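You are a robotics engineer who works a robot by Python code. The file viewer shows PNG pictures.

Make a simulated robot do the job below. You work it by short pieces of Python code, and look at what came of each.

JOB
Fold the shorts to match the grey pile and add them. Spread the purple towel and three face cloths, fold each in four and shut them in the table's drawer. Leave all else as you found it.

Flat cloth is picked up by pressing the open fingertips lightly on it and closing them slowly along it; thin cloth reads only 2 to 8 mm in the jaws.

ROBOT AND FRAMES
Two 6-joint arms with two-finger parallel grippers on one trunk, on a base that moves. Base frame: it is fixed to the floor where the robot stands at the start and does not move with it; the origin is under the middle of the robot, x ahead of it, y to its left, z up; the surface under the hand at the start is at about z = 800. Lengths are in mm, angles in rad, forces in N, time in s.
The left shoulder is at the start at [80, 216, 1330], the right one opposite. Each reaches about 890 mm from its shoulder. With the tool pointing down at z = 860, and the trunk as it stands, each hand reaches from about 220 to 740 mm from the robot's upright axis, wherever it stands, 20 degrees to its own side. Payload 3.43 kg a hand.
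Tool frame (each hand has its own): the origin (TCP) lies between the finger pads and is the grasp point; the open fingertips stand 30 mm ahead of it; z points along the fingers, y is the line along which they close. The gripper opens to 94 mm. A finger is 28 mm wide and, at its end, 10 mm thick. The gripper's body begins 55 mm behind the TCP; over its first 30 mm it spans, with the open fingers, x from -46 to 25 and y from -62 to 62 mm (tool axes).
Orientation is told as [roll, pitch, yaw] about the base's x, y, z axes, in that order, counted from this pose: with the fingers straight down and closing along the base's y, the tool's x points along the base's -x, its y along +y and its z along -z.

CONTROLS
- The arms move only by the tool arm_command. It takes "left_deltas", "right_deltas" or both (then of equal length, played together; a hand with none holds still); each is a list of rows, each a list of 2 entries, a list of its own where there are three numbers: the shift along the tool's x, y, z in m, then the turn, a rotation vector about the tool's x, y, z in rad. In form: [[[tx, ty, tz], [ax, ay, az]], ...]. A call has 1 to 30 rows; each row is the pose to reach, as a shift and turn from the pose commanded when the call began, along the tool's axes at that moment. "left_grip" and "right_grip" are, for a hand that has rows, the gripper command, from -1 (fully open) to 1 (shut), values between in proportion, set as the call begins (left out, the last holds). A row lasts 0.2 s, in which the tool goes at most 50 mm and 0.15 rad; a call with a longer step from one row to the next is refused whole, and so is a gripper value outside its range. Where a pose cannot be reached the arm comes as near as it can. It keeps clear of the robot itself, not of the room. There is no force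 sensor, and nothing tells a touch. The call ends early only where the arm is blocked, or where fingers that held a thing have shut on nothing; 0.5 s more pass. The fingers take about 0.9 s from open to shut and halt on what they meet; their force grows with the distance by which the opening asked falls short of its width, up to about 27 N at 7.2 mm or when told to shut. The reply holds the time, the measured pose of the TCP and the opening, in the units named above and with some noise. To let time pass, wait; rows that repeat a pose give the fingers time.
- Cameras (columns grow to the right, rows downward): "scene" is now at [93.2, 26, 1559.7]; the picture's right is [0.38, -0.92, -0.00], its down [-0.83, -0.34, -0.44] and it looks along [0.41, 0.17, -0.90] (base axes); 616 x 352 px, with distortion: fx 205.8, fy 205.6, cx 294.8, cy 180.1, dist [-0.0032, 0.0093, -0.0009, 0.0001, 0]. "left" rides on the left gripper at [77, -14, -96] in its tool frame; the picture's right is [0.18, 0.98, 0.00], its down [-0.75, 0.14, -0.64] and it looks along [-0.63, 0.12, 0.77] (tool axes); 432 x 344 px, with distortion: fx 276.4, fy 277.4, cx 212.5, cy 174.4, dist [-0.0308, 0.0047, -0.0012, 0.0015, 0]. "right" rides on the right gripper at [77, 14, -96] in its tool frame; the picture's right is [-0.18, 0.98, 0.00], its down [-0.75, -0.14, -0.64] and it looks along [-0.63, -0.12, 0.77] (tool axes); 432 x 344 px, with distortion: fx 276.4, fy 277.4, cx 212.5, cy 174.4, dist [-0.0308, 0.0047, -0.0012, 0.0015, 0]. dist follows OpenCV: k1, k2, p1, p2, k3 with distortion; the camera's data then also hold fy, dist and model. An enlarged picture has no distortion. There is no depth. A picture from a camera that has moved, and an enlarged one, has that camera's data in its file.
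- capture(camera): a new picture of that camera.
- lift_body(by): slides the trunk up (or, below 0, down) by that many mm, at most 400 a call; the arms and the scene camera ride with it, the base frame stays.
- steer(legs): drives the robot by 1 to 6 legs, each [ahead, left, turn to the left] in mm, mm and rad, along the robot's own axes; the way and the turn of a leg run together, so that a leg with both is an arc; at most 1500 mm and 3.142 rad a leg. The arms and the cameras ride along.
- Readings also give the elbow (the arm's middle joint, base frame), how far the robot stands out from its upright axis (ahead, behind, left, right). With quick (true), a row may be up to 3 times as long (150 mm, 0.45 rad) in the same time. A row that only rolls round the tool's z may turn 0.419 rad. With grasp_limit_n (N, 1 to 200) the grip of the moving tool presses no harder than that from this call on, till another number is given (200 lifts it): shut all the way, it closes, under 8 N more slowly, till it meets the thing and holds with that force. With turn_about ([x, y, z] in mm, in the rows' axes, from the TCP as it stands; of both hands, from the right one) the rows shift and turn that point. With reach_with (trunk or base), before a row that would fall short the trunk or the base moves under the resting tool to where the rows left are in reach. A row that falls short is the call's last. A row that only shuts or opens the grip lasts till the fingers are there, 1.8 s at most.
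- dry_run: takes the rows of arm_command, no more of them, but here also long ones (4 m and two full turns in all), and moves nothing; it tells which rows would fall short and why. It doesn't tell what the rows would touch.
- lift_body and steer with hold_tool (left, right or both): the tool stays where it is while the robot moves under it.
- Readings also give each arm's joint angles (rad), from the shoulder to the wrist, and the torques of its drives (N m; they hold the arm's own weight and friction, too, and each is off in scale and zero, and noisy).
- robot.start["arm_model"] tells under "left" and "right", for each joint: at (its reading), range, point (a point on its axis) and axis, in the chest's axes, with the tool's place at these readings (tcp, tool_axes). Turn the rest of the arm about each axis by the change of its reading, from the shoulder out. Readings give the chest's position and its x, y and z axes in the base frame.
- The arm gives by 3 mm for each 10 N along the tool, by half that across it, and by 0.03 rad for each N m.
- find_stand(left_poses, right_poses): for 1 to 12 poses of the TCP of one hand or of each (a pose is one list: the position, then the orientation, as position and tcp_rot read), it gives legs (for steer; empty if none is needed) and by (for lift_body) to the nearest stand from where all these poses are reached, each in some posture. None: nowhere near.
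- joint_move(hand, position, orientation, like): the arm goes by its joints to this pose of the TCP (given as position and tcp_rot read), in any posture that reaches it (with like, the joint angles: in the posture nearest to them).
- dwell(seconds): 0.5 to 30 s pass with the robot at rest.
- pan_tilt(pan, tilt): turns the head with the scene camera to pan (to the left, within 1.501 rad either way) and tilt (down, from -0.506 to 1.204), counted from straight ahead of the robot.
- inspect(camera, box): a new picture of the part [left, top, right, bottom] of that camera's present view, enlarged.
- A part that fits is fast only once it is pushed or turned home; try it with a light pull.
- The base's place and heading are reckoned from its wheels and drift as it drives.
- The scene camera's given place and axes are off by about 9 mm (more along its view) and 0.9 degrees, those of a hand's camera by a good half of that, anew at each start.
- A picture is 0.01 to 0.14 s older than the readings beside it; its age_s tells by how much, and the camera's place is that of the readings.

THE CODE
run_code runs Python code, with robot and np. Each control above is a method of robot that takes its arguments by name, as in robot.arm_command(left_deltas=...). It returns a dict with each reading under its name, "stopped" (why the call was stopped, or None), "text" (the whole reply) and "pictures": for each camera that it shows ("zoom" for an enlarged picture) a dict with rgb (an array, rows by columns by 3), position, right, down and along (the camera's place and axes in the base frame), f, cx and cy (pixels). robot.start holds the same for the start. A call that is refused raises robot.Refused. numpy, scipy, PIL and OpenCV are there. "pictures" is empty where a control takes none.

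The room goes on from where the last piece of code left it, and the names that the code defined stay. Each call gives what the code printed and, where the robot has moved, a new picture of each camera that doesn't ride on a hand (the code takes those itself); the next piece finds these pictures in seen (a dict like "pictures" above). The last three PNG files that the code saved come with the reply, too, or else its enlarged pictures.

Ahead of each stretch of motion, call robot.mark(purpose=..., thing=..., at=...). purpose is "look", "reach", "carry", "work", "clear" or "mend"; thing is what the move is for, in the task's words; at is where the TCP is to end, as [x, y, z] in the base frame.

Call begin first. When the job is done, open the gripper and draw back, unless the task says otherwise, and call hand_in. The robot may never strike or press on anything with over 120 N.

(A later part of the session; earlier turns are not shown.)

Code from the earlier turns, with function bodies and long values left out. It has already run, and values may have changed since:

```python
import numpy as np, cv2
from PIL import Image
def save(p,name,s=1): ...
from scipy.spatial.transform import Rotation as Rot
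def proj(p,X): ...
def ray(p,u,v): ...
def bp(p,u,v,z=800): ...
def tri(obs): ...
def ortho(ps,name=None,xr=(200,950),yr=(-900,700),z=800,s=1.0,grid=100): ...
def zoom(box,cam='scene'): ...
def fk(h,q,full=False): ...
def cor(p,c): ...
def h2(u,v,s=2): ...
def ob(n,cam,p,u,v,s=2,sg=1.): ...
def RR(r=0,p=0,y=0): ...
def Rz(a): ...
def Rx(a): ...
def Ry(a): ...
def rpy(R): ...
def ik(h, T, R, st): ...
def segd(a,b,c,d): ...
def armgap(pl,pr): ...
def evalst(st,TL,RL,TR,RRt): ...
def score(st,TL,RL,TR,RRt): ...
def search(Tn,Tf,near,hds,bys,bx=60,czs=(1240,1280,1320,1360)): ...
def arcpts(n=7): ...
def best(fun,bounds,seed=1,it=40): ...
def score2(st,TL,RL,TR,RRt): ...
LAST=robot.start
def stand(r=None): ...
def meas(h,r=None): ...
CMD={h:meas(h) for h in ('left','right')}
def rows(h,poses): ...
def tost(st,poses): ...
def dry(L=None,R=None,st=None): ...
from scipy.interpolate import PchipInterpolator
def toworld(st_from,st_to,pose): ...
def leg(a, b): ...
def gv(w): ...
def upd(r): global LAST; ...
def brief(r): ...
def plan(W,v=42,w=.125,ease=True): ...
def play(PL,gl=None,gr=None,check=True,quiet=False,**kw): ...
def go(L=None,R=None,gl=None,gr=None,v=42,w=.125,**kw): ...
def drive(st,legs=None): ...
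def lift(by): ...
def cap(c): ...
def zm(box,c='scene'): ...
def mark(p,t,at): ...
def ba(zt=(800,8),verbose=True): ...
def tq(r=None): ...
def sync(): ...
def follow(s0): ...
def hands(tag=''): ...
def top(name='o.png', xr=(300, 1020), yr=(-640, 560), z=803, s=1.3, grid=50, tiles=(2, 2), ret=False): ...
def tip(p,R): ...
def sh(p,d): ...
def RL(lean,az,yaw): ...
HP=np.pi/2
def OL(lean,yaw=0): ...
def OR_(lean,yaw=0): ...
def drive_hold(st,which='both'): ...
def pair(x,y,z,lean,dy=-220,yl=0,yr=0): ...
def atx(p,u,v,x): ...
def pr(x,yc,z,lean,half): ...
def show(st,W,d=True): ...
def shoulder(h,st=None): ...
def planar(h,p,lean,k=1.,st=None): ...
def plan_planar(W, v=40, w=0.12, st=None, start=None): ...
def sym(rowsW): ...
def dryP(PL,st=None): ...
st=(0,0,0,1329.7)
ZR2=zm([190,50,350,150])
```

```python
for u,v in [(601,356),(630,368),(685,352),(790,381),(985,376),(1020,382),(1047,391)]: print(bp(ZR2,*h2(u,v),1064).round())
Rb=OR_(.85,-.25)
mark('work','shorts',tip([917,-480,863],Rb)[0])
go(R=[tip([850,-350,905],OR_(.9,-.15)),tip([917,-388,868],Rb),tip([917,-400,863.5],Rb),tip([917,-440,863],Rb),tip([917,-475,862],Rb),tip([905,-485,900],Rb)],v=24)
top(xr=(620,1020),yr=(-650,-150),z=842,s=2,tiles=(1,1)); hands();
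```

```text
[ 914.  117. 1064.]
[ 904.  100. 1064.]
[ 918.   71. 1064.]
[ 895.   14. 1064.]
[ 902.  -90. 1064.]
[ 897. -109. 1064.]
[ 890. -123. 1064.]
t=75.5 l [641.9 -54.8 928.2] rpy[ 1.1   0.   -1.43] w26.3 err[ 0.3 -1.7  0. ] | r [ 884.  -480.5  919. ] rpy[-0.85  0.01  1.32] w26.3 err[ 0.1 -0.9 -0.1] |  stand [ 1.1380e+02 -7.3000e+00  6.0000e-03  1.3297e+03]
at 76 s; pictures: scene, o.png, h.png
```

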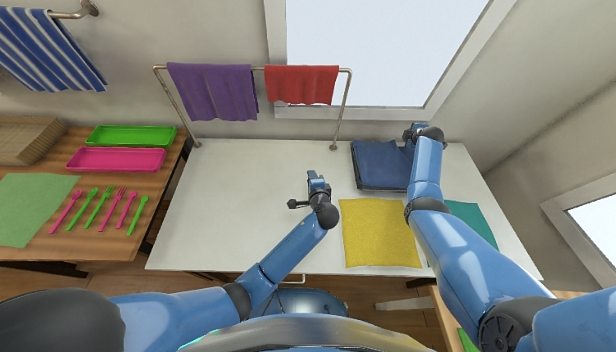

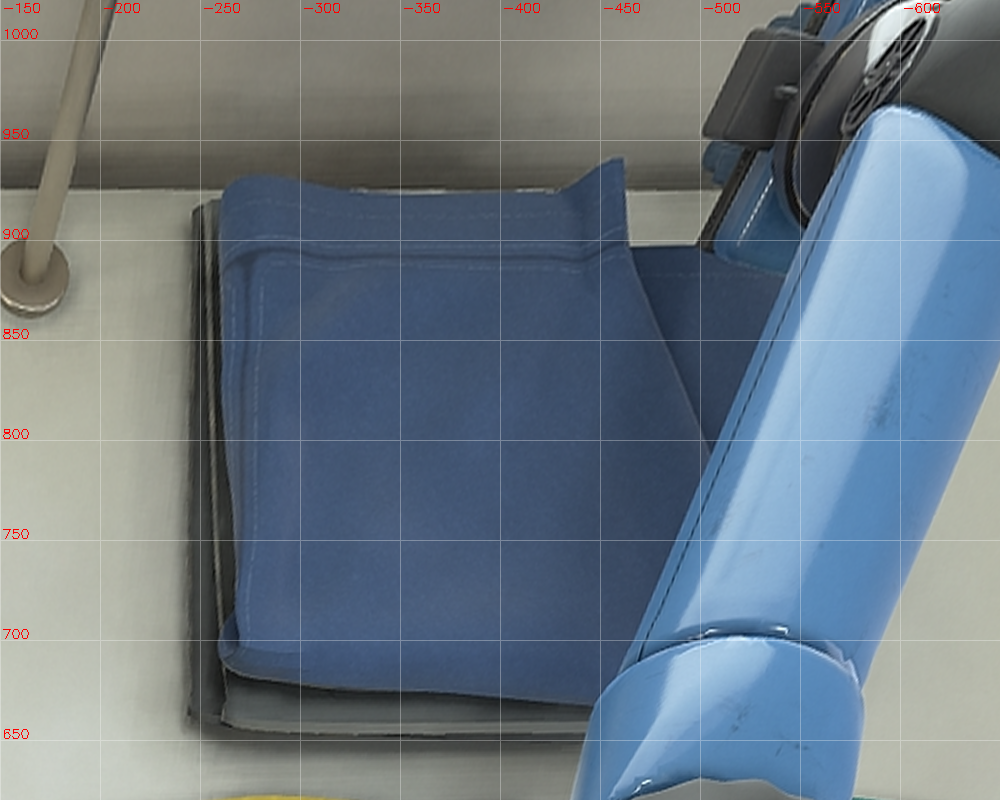

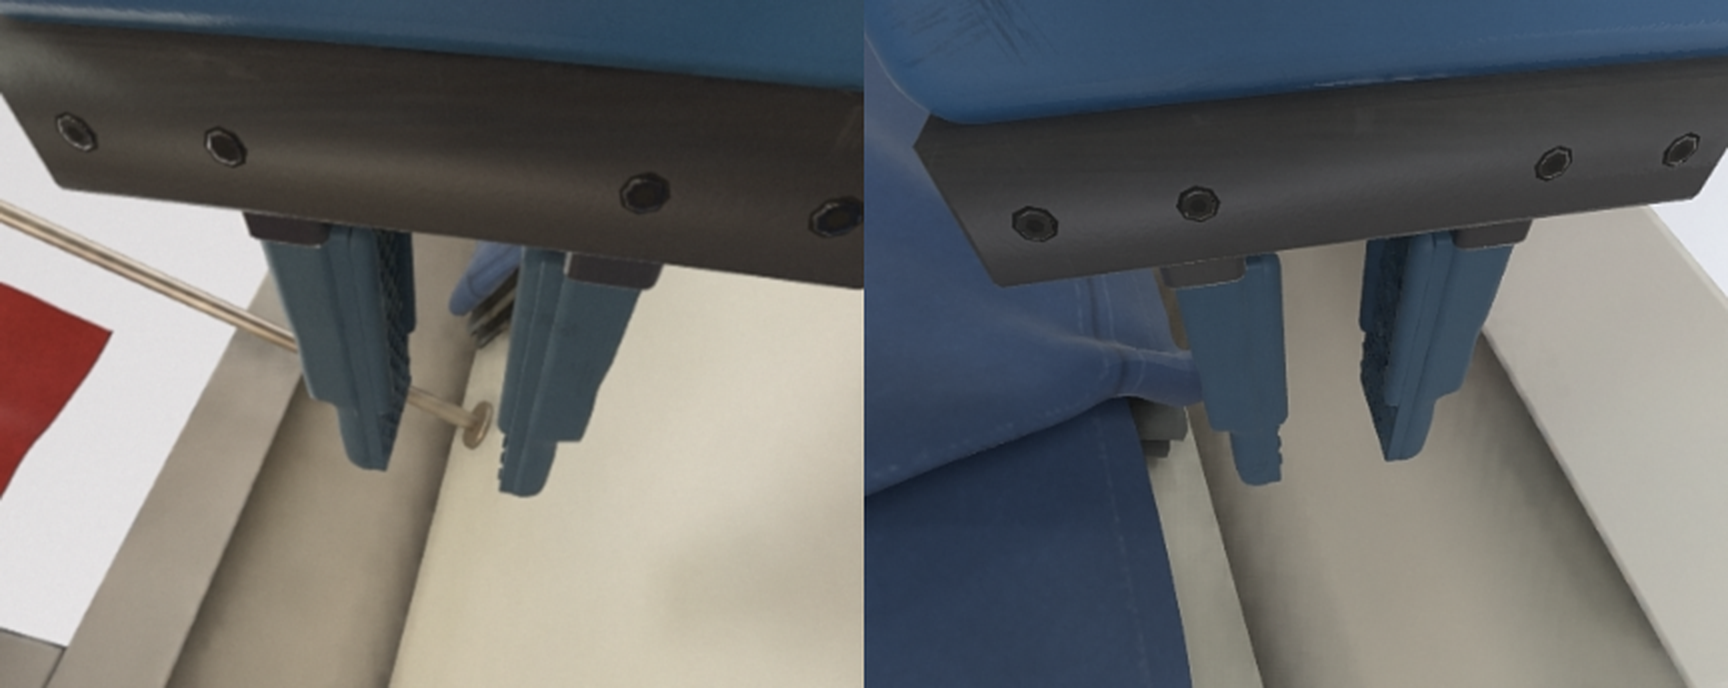

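```python
def azof(h,p,st=None):
    d=np.array(p,float)[:3]-shoulder(h,st); return np.arctan2(d[1],d[0])
def planar(h,p,lean,off=0.,st=None): return tip(p,(OL if h=='left' else OR_)(lean,azof(h,p,st)+off))
def cur(h):
    T,A=CMD[h]; p=T+29*A[:,2]; M=A@RR(0,0,-HP if h=='left' else HP).T
    yaw=np.arctan2(-M[0,1],M[1,1]); lean=np.arctan2(M[2,0],M[2,2])
    return (*p,lean,yaw-azof(h,p))
def gop(W,gl=None,gr=None,v=40,w=.12,dryonly=False,**kw):
    # waypoints (x,y,z,lean,yaw); yaw None = in the arm's plane
    X={h:[cur(h)]+[(*a[:4],0 if a[4] is None else a[4]-azof(h,a)) for a in W[h]] for h in W}
    PL=plan_planar(X,v,w)
    if dryonly: print(len(PL[list(PL)[0]]),dryP(PL)); return
    return play(PL,gl,gr,**kw)
print(cur('left'),cur('right'))
mark('reach','red face cloth',[850,97,1035])
gop({'left':[(700,20,935,1.2,-.1),(760,80,965,1.45,None),(872,97,1045,2.06,None)],'right':[(810,-380,950,1.1,-.2),(770,-170,975,1.45,None),(866,-105,1045,2.06,None)]},gl=44,gr=44)
l,r=hands(); print(LAST['left_joint angles'],LAST['right_joint angles'])
```

```text
(np.float64(667.1842250434856), np.float64(-49.466607291927176), np.float64(915.0), np.float64(1.1), np.float64(0.6405979255523677)) (np.float64(905.0), np.float64(-484.99999999999994), np.float64(900.0), np.float64(0.85), np.float64(0.10417837029412097))
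t=79.2 l [ 848.3   99.4 1030.8] rpy[ 2.06 -0.   -1.74] w44.2 err[ 1.6 -1.8 -0.6] | r [ 840.7 -110.7 1031.1] rpy[-2.06  0.    1.74] w44.2 err[-0.1 -1.3 -0.3] |  stand [ 1.1370e+02 -7.1000e+00  6.0000e-03  1.3297e+03] 
[-0.171, 0.391, 0.0, 1.065, -0.007, 0.6, -1.562] [-0.164, 0.36, 0.0, 1.11, -0.009, 0.59, -1.562]
at 79 s; pictures: scene, h.png
```

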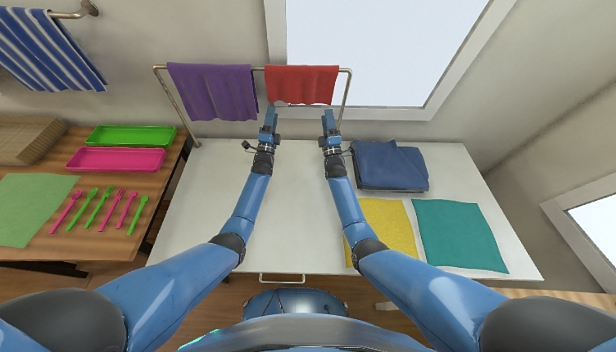

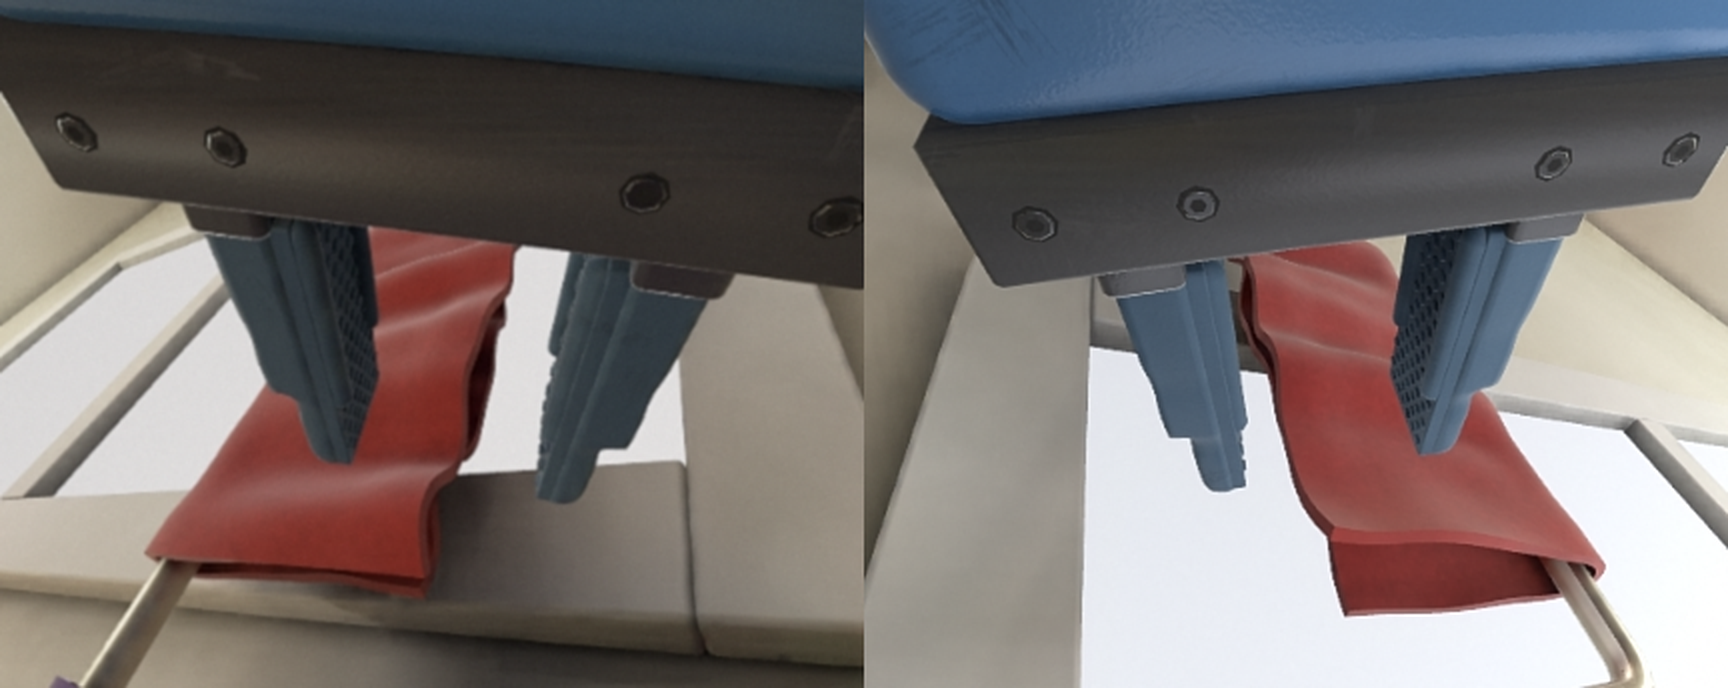

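```python
def hp(U,V): return (431-((U%864+.5)/2-.5),343-((V+.5)/2-.5))
l=cor(l,'left'); r=cor(r,'right')
print('FL',tri([(l,*hp(425,570)),(ZR2,*h2(601,356))])); print('FR',tri([(r,*hp(1331,535)),(ZR2,*h2(1047,391))]))
def aty(p,u,v,y):
    d=ray(p,u,v); return p['position']+d*(y-p['position'][1])/d[1]
print('BL',aty(l,*hp(427,597),116),'BR',aty(r,*hp(1345,614),-126))
print('edge L',[bp(l,*hp(*c),1066).round() for c in [(425,570),(424,530),(432,490),(462,470)]])
print('edge R',[bp(r,*hp(*c),1066).round() for c in [(1331,535),(1300,495),(1283,440)]])
```

```text
FL (array([ 910.94640911,  114.15564206, 1064.46519388]), [array([ 2.4, -3.9]), array([2. , 1.2])])
FR (array([ 895.40967786, -122.05673238, 1058.83169036]), [array([-1.8, -2.8]), array([-1.5,  0.9])])
BL [ 917.9897061   116.         1065.13576065] BR [ 931.33509488 -126.         1080.64547863]
edge L [array([ 914.,  110., 1066.]), array([ 908.,  101., 1066.]), array([ 905.,   89., 1066.]), array([ 918.,   71., 1066.])]
edge R [array([ 906., -114., 1066.]), array([ 915.,  -92., 1066.]), array([ 915.,  -67., 1066.])]
at 79 s; pictures: none, as the robot has not moved
```

```python
mark('reach','red face cloth',[882,100,1076])
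gop({'left':[(902,96,1068,2.06,None),(908,96,1090,2.06,None)],'right':[(897,-106,1064,2.06,None),(903,-106,1086,2.06,None)]},v=16)
l,r=hands()
```

```text
t=80.6 l [ 883.7   97.7 1075.5] rpy[ 2.05 -0.   -1.73] w44.2 err[ 1.  -2.3 -0.9] | r [ 877.5 -111.3 1072.3] rpy[-2.06  0.    1.74] w44.2 err[-0.2 -1.2 -0.1] |  stand [ 1.1360e+02 -7.1000e+00  6.0000e-03  1.3296e+03]
at 81 s; pictures: scene, h.png
```

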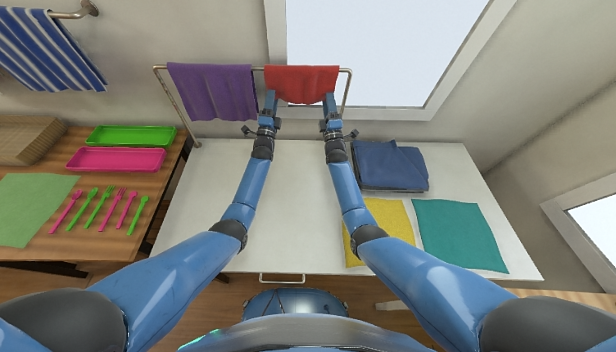

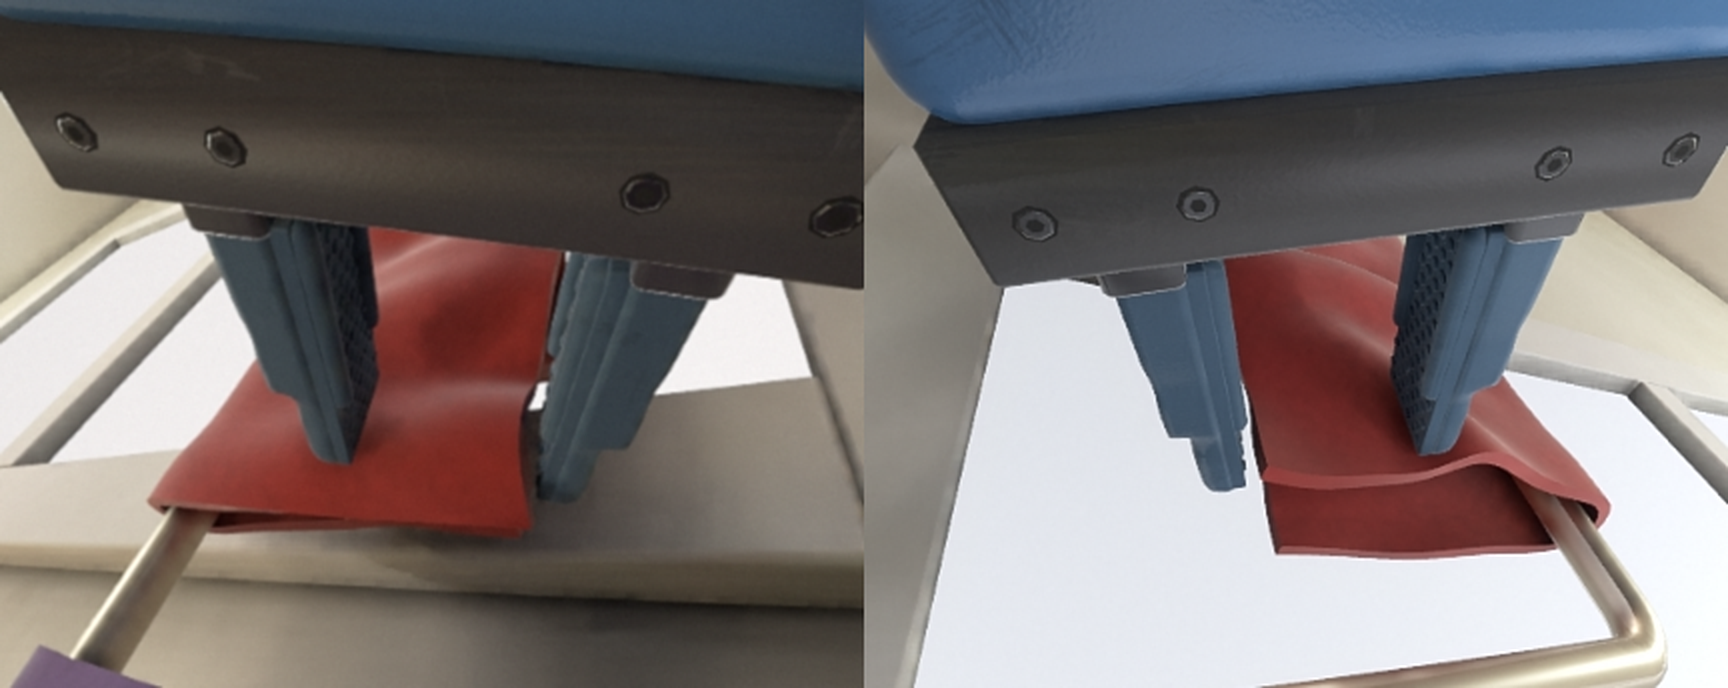

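```python
l1,r1=cor(l,'left'),cor(r,'right')
Zc=zm([255,60,345,115]); save(Zc,'z1.png',2)
Zl=zm([90,50,270,200],'left'); Zr=zm([160,50,340,200],'right')
im=np.hstack([np.array(Zl['rgb'])[::-1,::-1],np.array(Zr['rgb'])[::-1,::-1]]).astype(np.uint8); Image.fromarray(im).resize((im.shape[1]*2,im.shape[0]*2),Image.LANCZOS).save('h.png')
for h,p,cs in (('left',l1,[(530,530),(520,480),(520,430),(530,400)]),('right',r1,[(1265,470),(1258,430),(1250,390)])):
    T,A=meas(h); tp=T+29*A[:,2]
    for z in (1060,1064,1068): print(h,z,[(A.T@(bp(p,*hp(*c),z)-tp)).round().tolist() for c in cs])
```

```text
left 1060 [[31.0, -21.0, -23.0], [24.0, -18.0, -29.0], [16.0, -16.0, -31.0], [7.0, -18.0, -28.0]]
left 1064 [[26.0, -22.0, -12.0], [19.0, -18.0, -19.0], [10.0, -17.0, -21.0], [-0.0, -19.0, -18.0]]
left 1068 [[22.0, -23.0, -2.0], [15.0, -19.0, -9.0], [4.0, -18.0, -12.0], [-7.0, -19.0, -8.0]]
right 1060 [[22.0, 18.0, -22.0], [12.0, 18.0, -22.0], [1.0, 18.0, -21.0]]
right 1064 [[18.0, 17.0, -14.0], [7.0, 18.0, -14.0], [-5.0, 18.0, -13.0]]
right 1068 [[13.0, 17.0, -6.0], [2.0, 17.0, -5.0], [-11.0, 18.0, -5.0]]
at 81 s; pictures: z1.png, h.png
```

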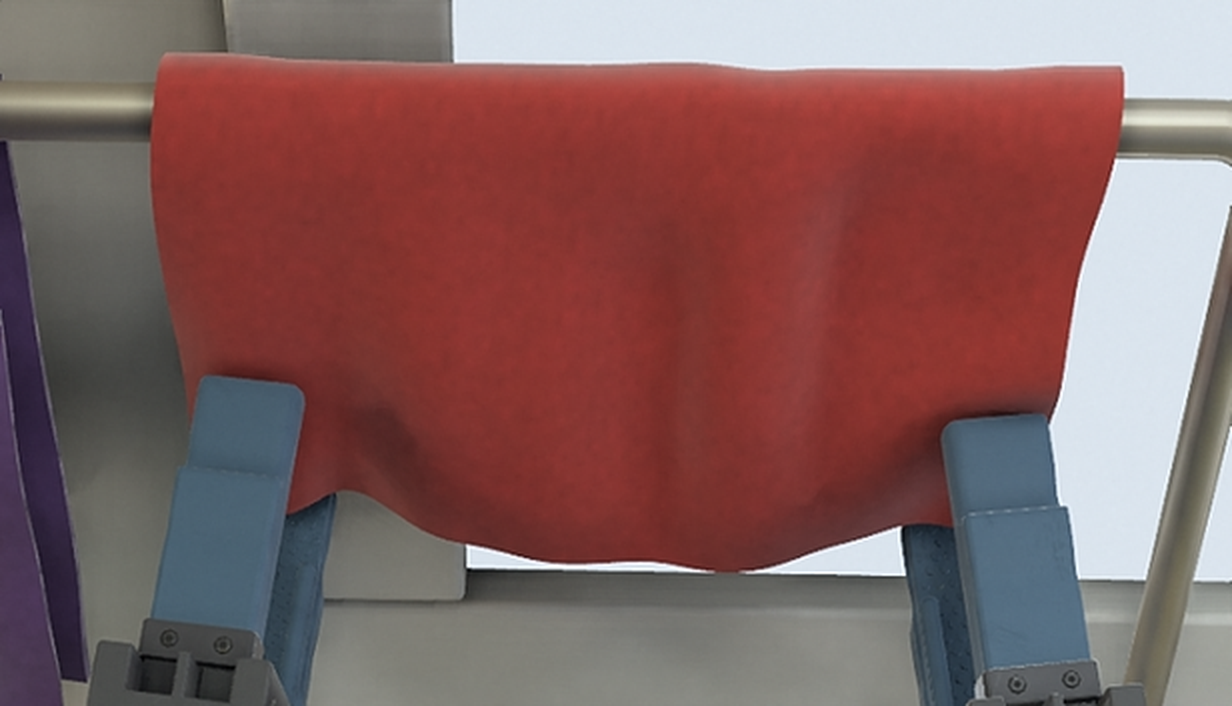

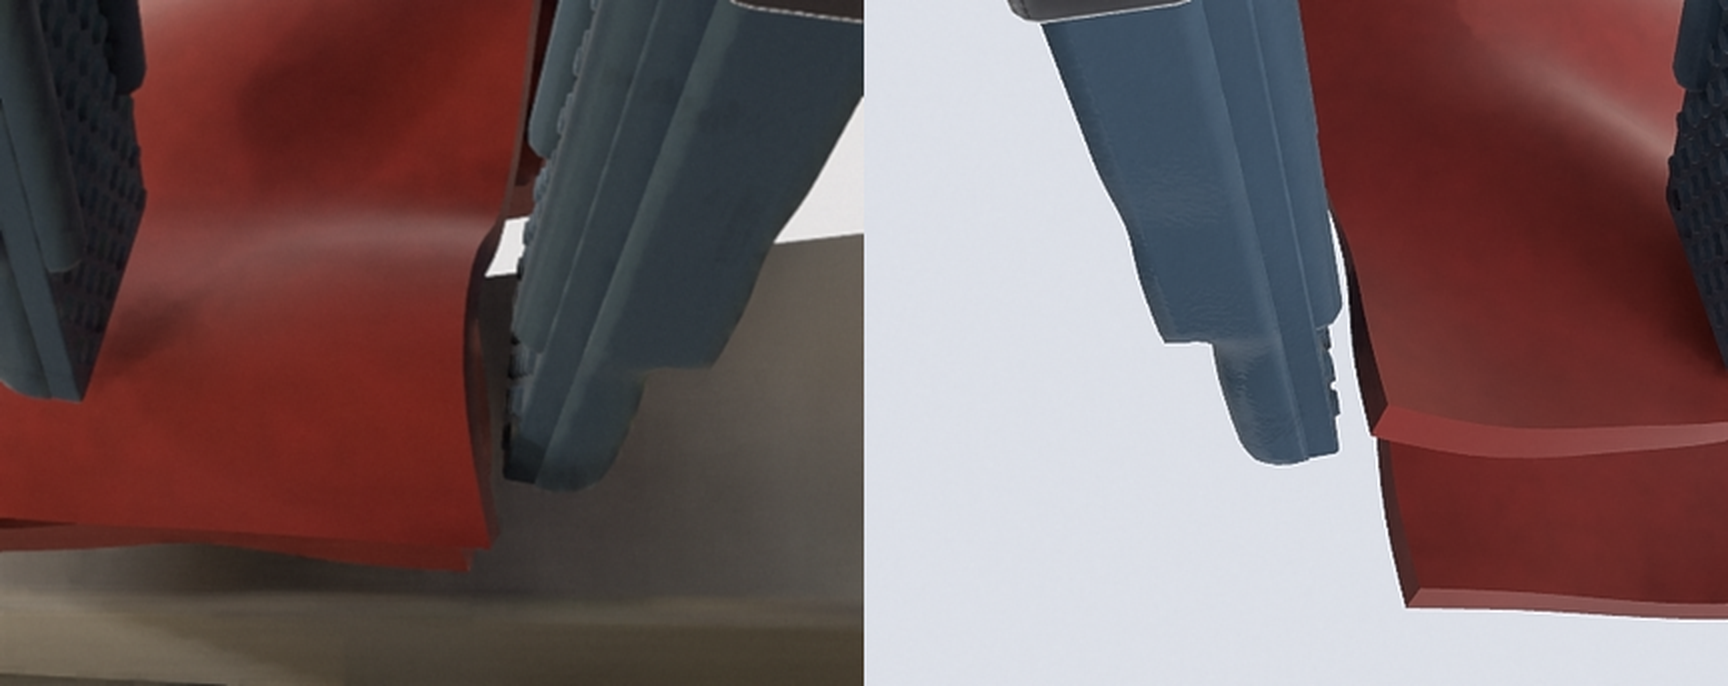

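```python
def grip(gl,gr,n=1,**kw):
    PL={h:[CMD[h]]*n for h,g in (('left',gl),('right',gr)) if g is not None}
    return play(PL,gl,gr,check=False,**kw)
mark('work','red face cloth',CMD['left'][0])
grip(0,0); hands();
```

```text
t=83.0 l [ 884.    98.7 1075.9] rpy[ 2.05 -0.   -1.73] w12.0 err[ 1.3 -1.3 -0.5] | r [ 877.8 -111.2 1071.8] rpy[-2.06  0.    1.74] w2.8 err[ 0.1 -1.1 -0.6] |  stand [ 1.1380e+02 -7.0000e+00  6.0000e-03  1.3297e+03]
at 83 s; pictures: scene, h.png
```

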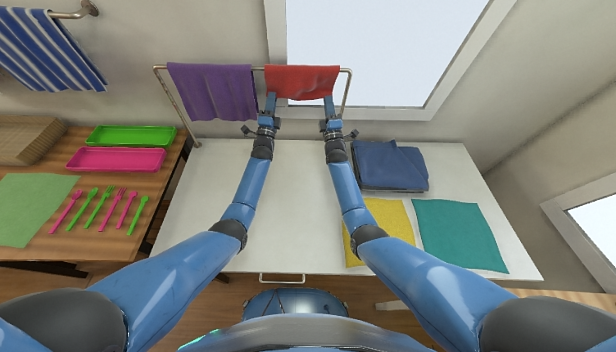

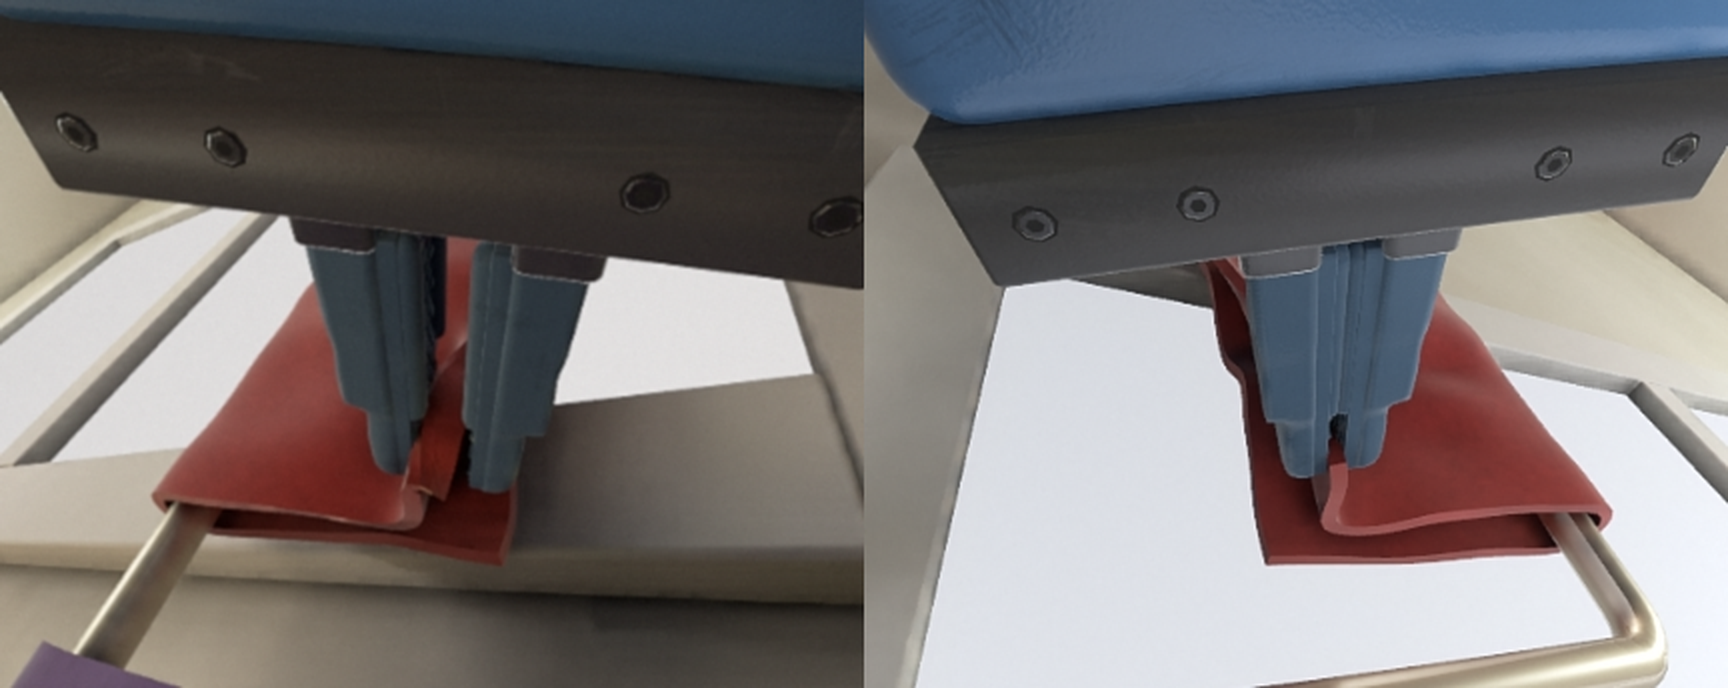

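```python
def gos(rowsW,**kw):
    # symmetric tips: (x,yc,half,z,lean,yaw or None)
    W={'left':[(x,yc+hf,z,l,None if k is None else -k) for x,yc,hf,z,l,k in rowsW],'right':[(x,yc-hf,z,l,k) for x,yc,hf,z,l,k in rowsW]}
    return gop(W,**kw)
mark('carry','red face cloth',[770,100,1095])
gos([(850,-5,103,1135,2.0,None),(760,-5,105,1225,1.85,None),(695,-5,106,1275,1.75,None),(715,-5,106,1190,1.55,None),(800,-5,106,1085,1.3,None)],v=36)
hands(); save(zm([230,80,380,200]),'z1.png',2)
```

```text
t=87.0 l [ 773.6  103.9 1092.4] rpy[ 1.3  -0.   -1.75] w11.6 err[ 1.1 -2.  -0.4] | r [ 772.  -116.9 1092.9] rpy[-1.3   0.    1.75] w2.8 err[-0.5 -0.9  0.1] |  stand [ 1.1320e+02 -7.1000e+00  6.0000e-03  1.3297e+03]
at 88 s; pictures: scene, h.png, z1.png
```

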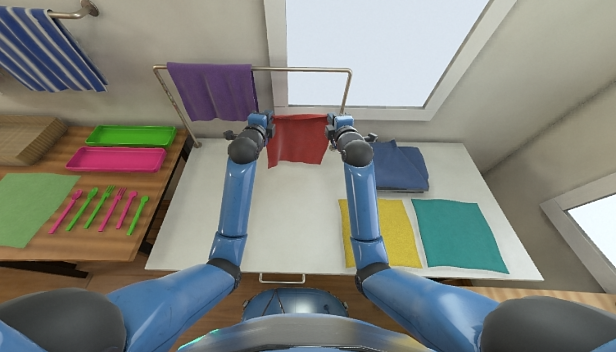

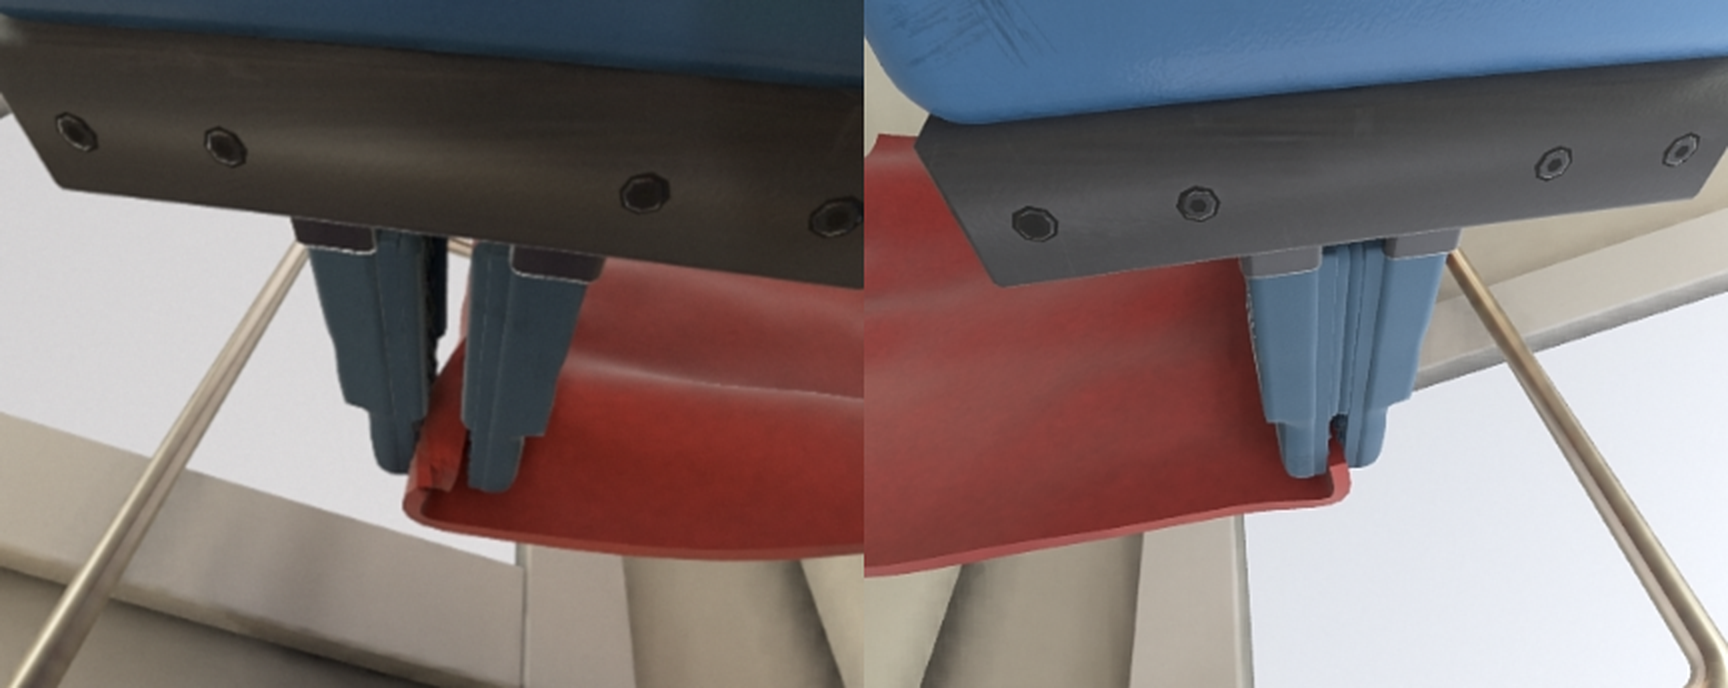

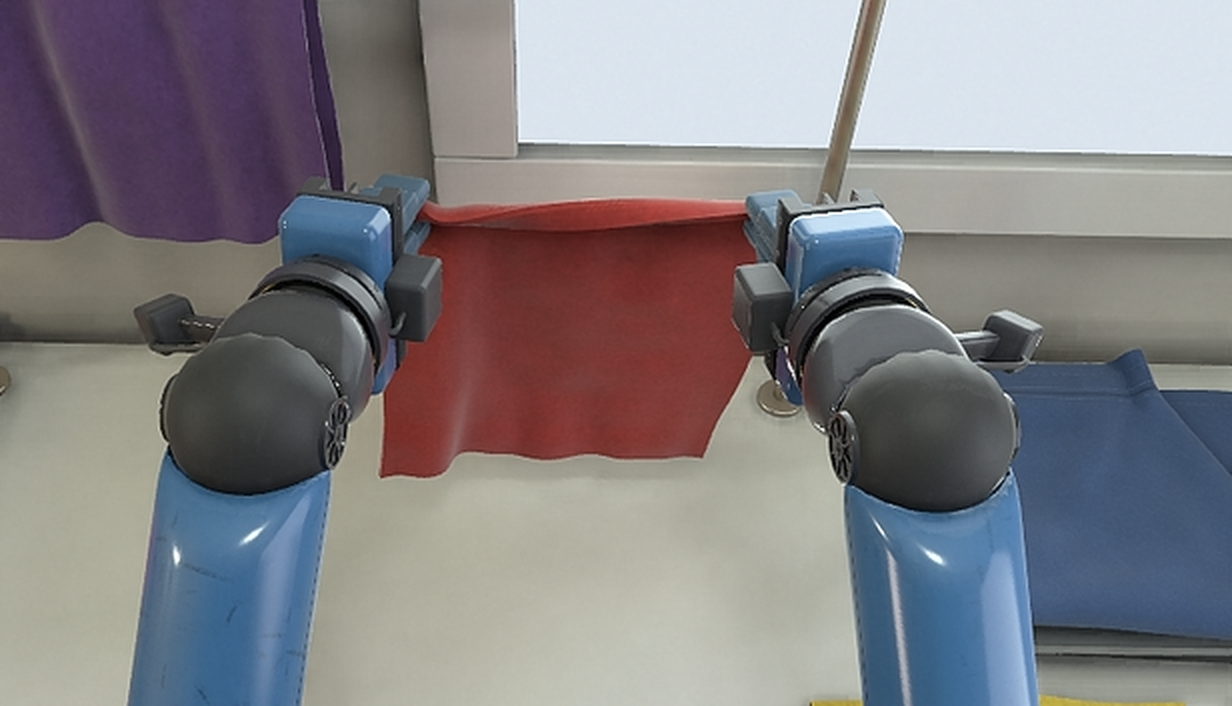

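```python
mark('carry','red face cloth',[527,103,845])
gos([(793,-5,107,1048,1.25,None),(700,-5,108,945,1.1,.14),(595,-5,109,845,.95,.1),(550,-5,109,826,.9,.1)],v=30)
hands('a')
mark('clear','red face cloth',[480,103,890])
def release(x,yc,hf,z,lean,yaw,g=30,steps=((0,0),(0,5),(-5,9),(-22,14),(-42,26),(-55,55))):
    PL={'left':[tip([x+a,yc+hf,z+b],OL(lean,-yaw)) for a,b in steps],'right':[tip([x+a,yc-hf,z+b],OR_(lean,yaw)) for a,b in steps]}
    return play(PL,g,g)
release(550,-5,109,826,.9,.1)
top(xr=(400,1000),yr=(-300,500),z=804,s=1.6,tiles=(1,2))
```

```text
t=91.4 l [526.8 105.2 844.5] rpy[ 0.9  -0.   -1.68] w11.3 err[-0.6 -1.1  0.5] | r [ 525.8 -116.6  845. ] rpy[-0.9  -0.01  1.67] w2.8 err[-1.6 -0.3  1. ] |  stand [ 1.1350e+02 -7.0000e+00  6.0000e-03  1.3297e+03] 
t=93.8 l [472.5 105.5 899.8] rpy[ 0.89 -0.   -1.67] w30.2 err[ 0.1 -0.8  0.8] | r [ 471.8 -117.5  899.7] rpy[-0.9   0.    1.67] w29.8 err[-0.6 -1.2  0.7] |  stand [ 1.1340e+02 -7.1000e+00  6.0000e-03  1.3296e+03]
at 94 s; pictures: scene, ha.png, o.png
```

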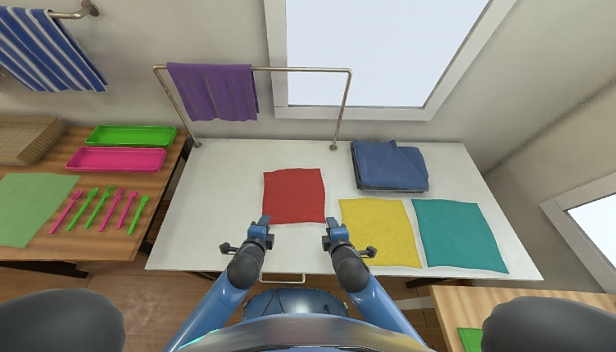

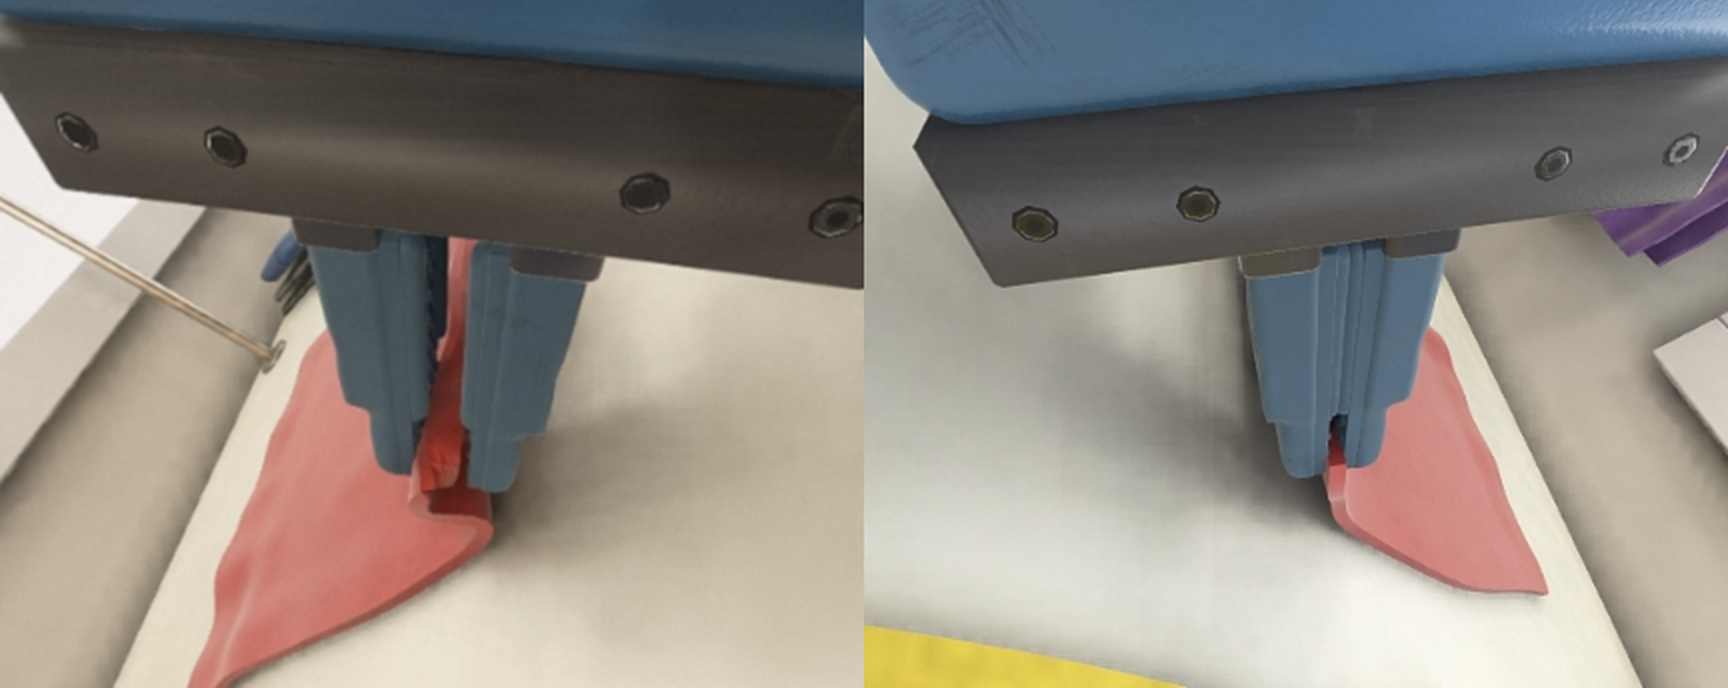

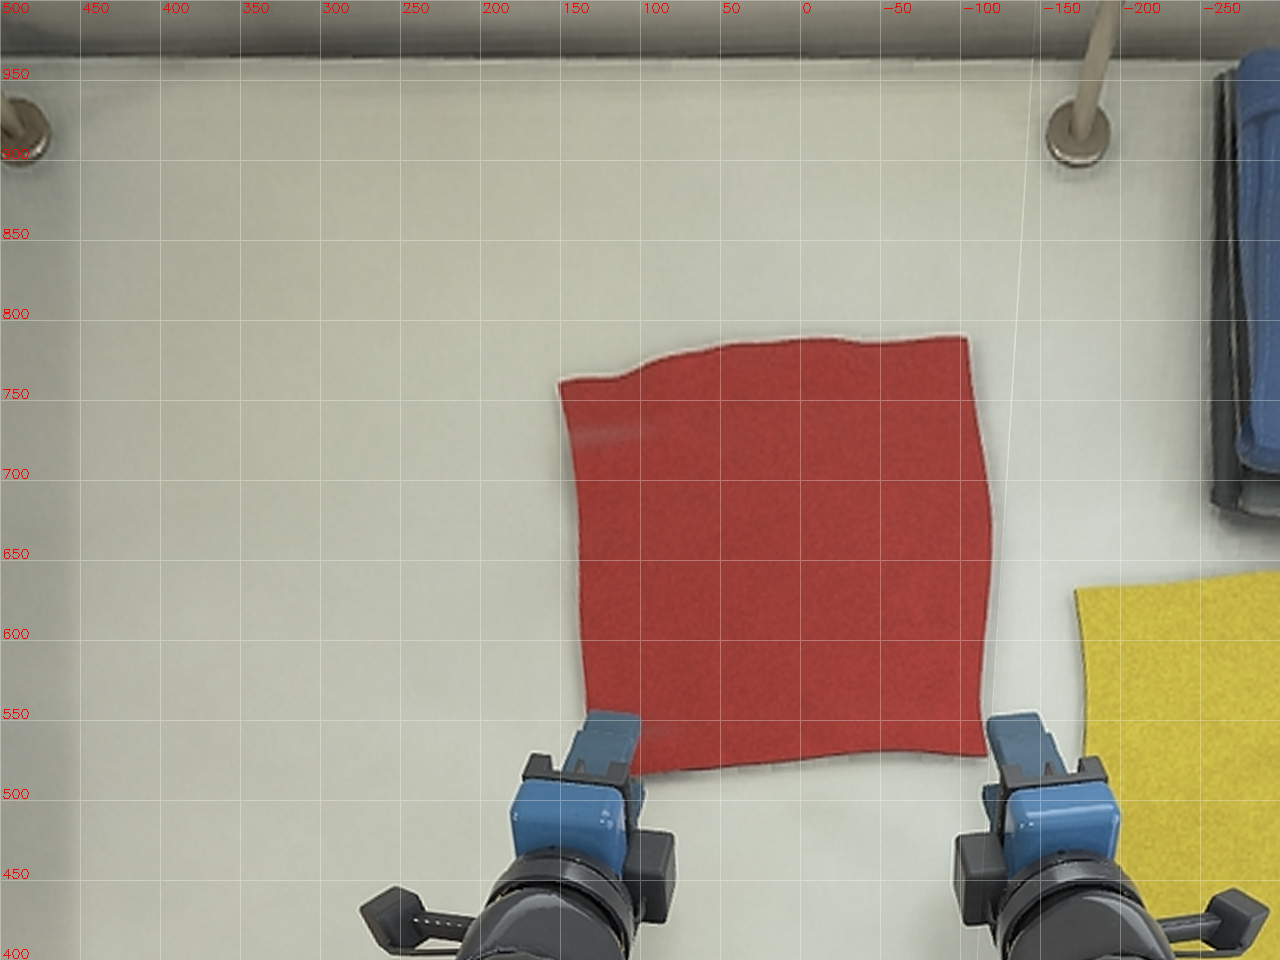

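```python
hands('a')
mark('reach','purple towel',[840,425,950])
drive((120,302,0,1329.7))
ZP=zm([240,55,360,135]); save(ZP,'z1.png',2)
top(xr=(400,1000),yr=(-200,600),z=804,s=1.4,tiles=(1,2))
```

```text
t=96.6 l [481.3 409.2 899.7] rpy[ 0.89 -0.01 -1.68] w30.2 err[ 0.3 -0.9  0.6] | r [478.8 186.  899.9] rpy[-0.9   0.    1.67] w29.8 err[-0.8 -1.6  0.8] |  stand [ 121.3  298.9    0.  1329.7]
at 97 s; pictures: scene, ha.png, z1.png, o.png
```

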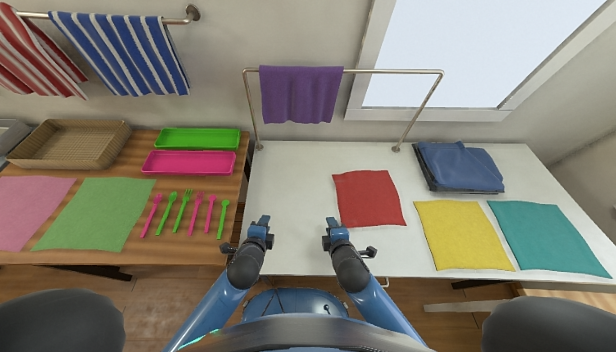

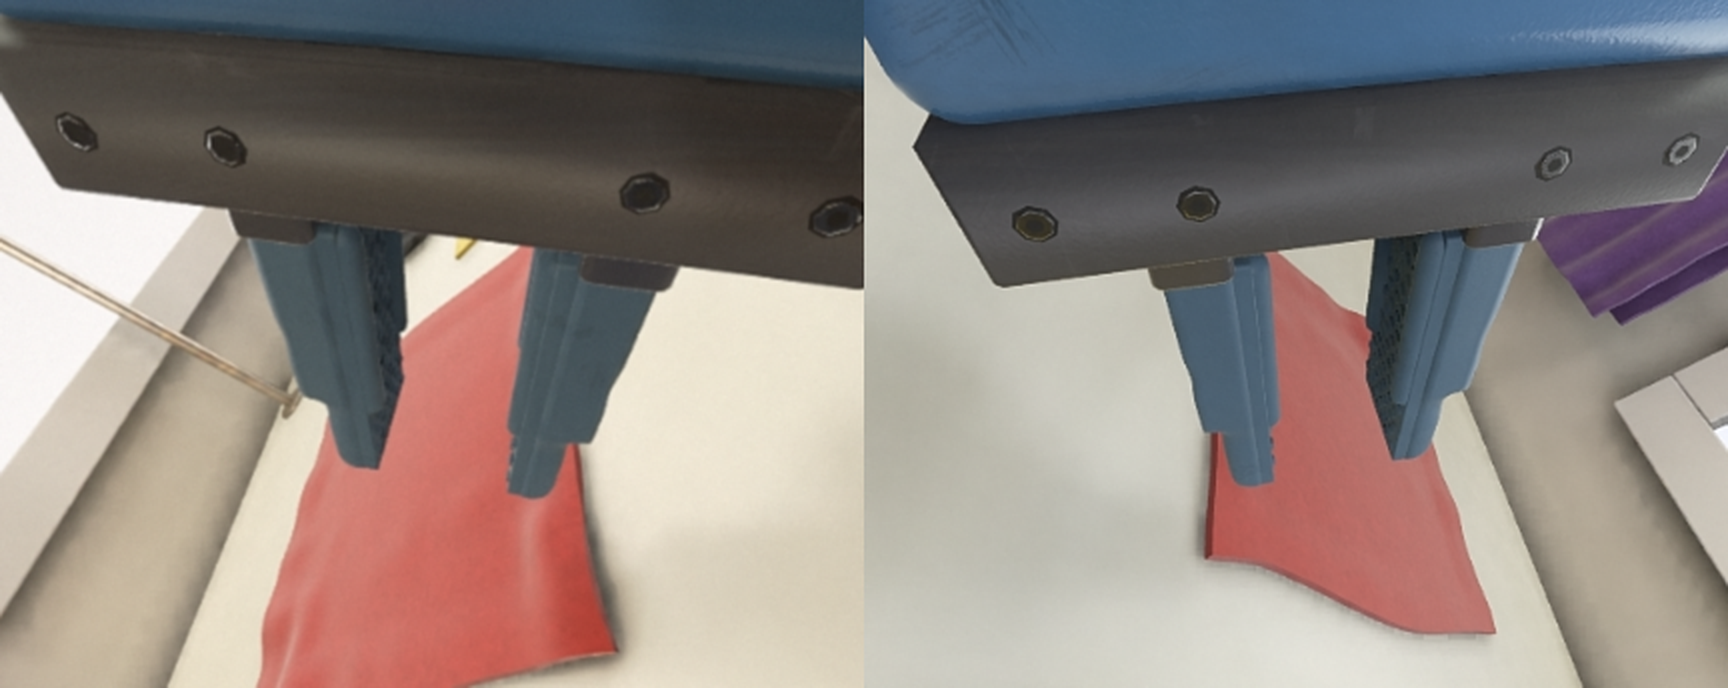

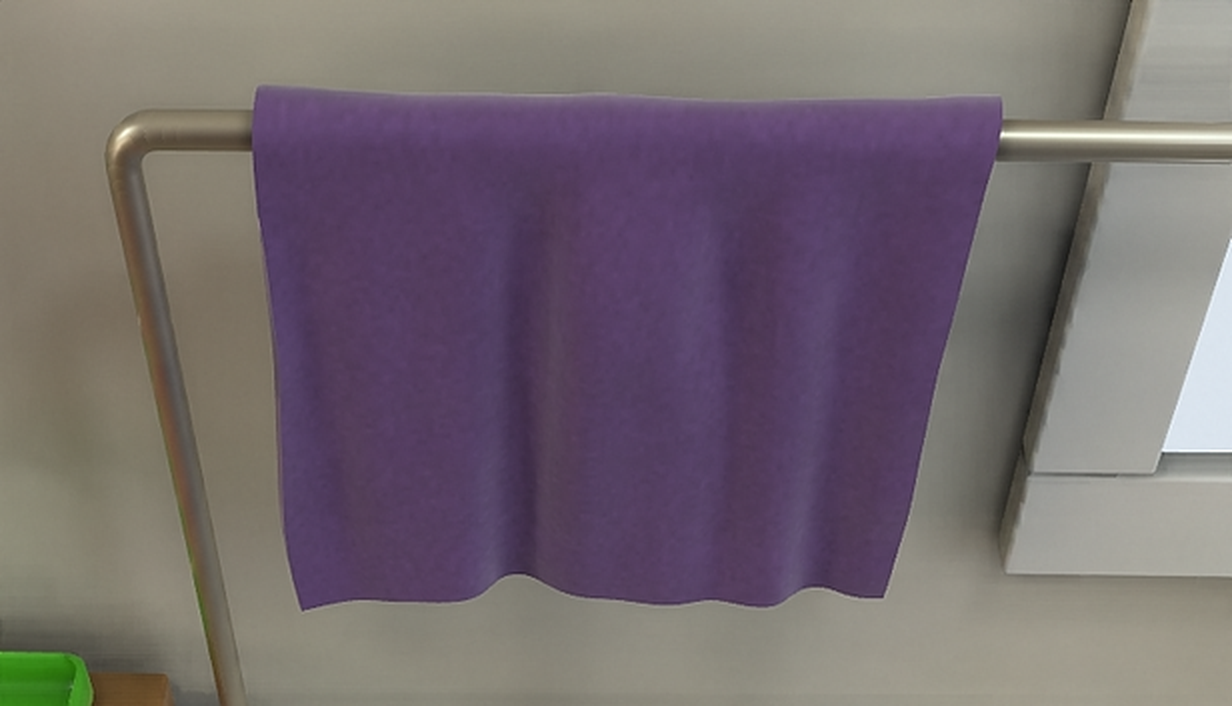

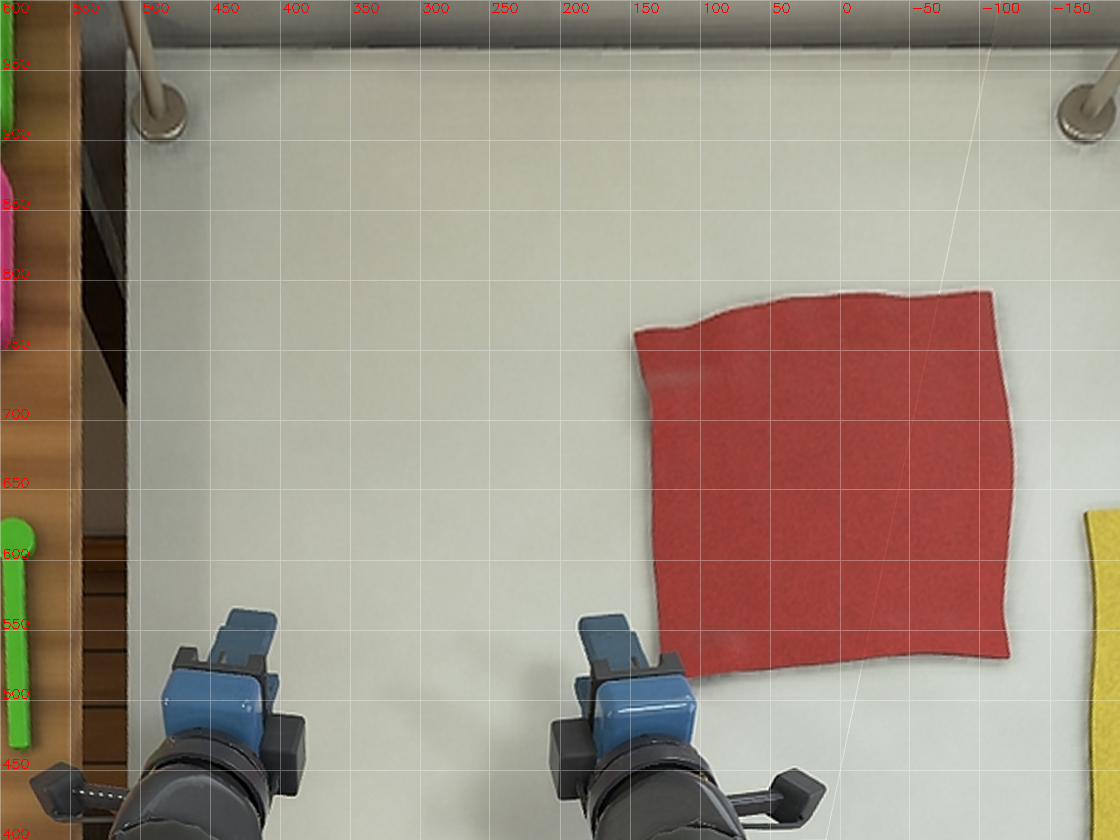

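```python
for u,v in [(302,610),(350,601),(810,586),(850,596),(884,597)]: print(bp(ZP,*h2(u,v),975).round())
gos([(640,300,116,905,1.25,None),(780,300,119,940,1.7,None),(862,300,120,972,2.0,None)],gl=44,gr=44)
l,r=hands(); l=cor(l,'left'); r=cor(r,'right'); ZP=zm([240,55,360,135]); save(ZP,'z1.png',2)
```

```text
[891. 437. 975.]
[898. 416. 975.]
[912. 201. 975.]
[905. 182. 975.]
[905. 166. 975.]
t=99.3 l [837.2 420.6 957.8] rpy[ 1.99 -0.01 -1.72] w44.2 err[ 1.3 -3.1 -2.1] | r [836.1 175.1 960.1] rpy[-2.    0.    1.72] w43.8 err[ 0.2 -1.1  0.2] |  stand [ 121.8  297.9    0.  1329.6]
at 99 s; pictures: scene, h.png, z1.png
```

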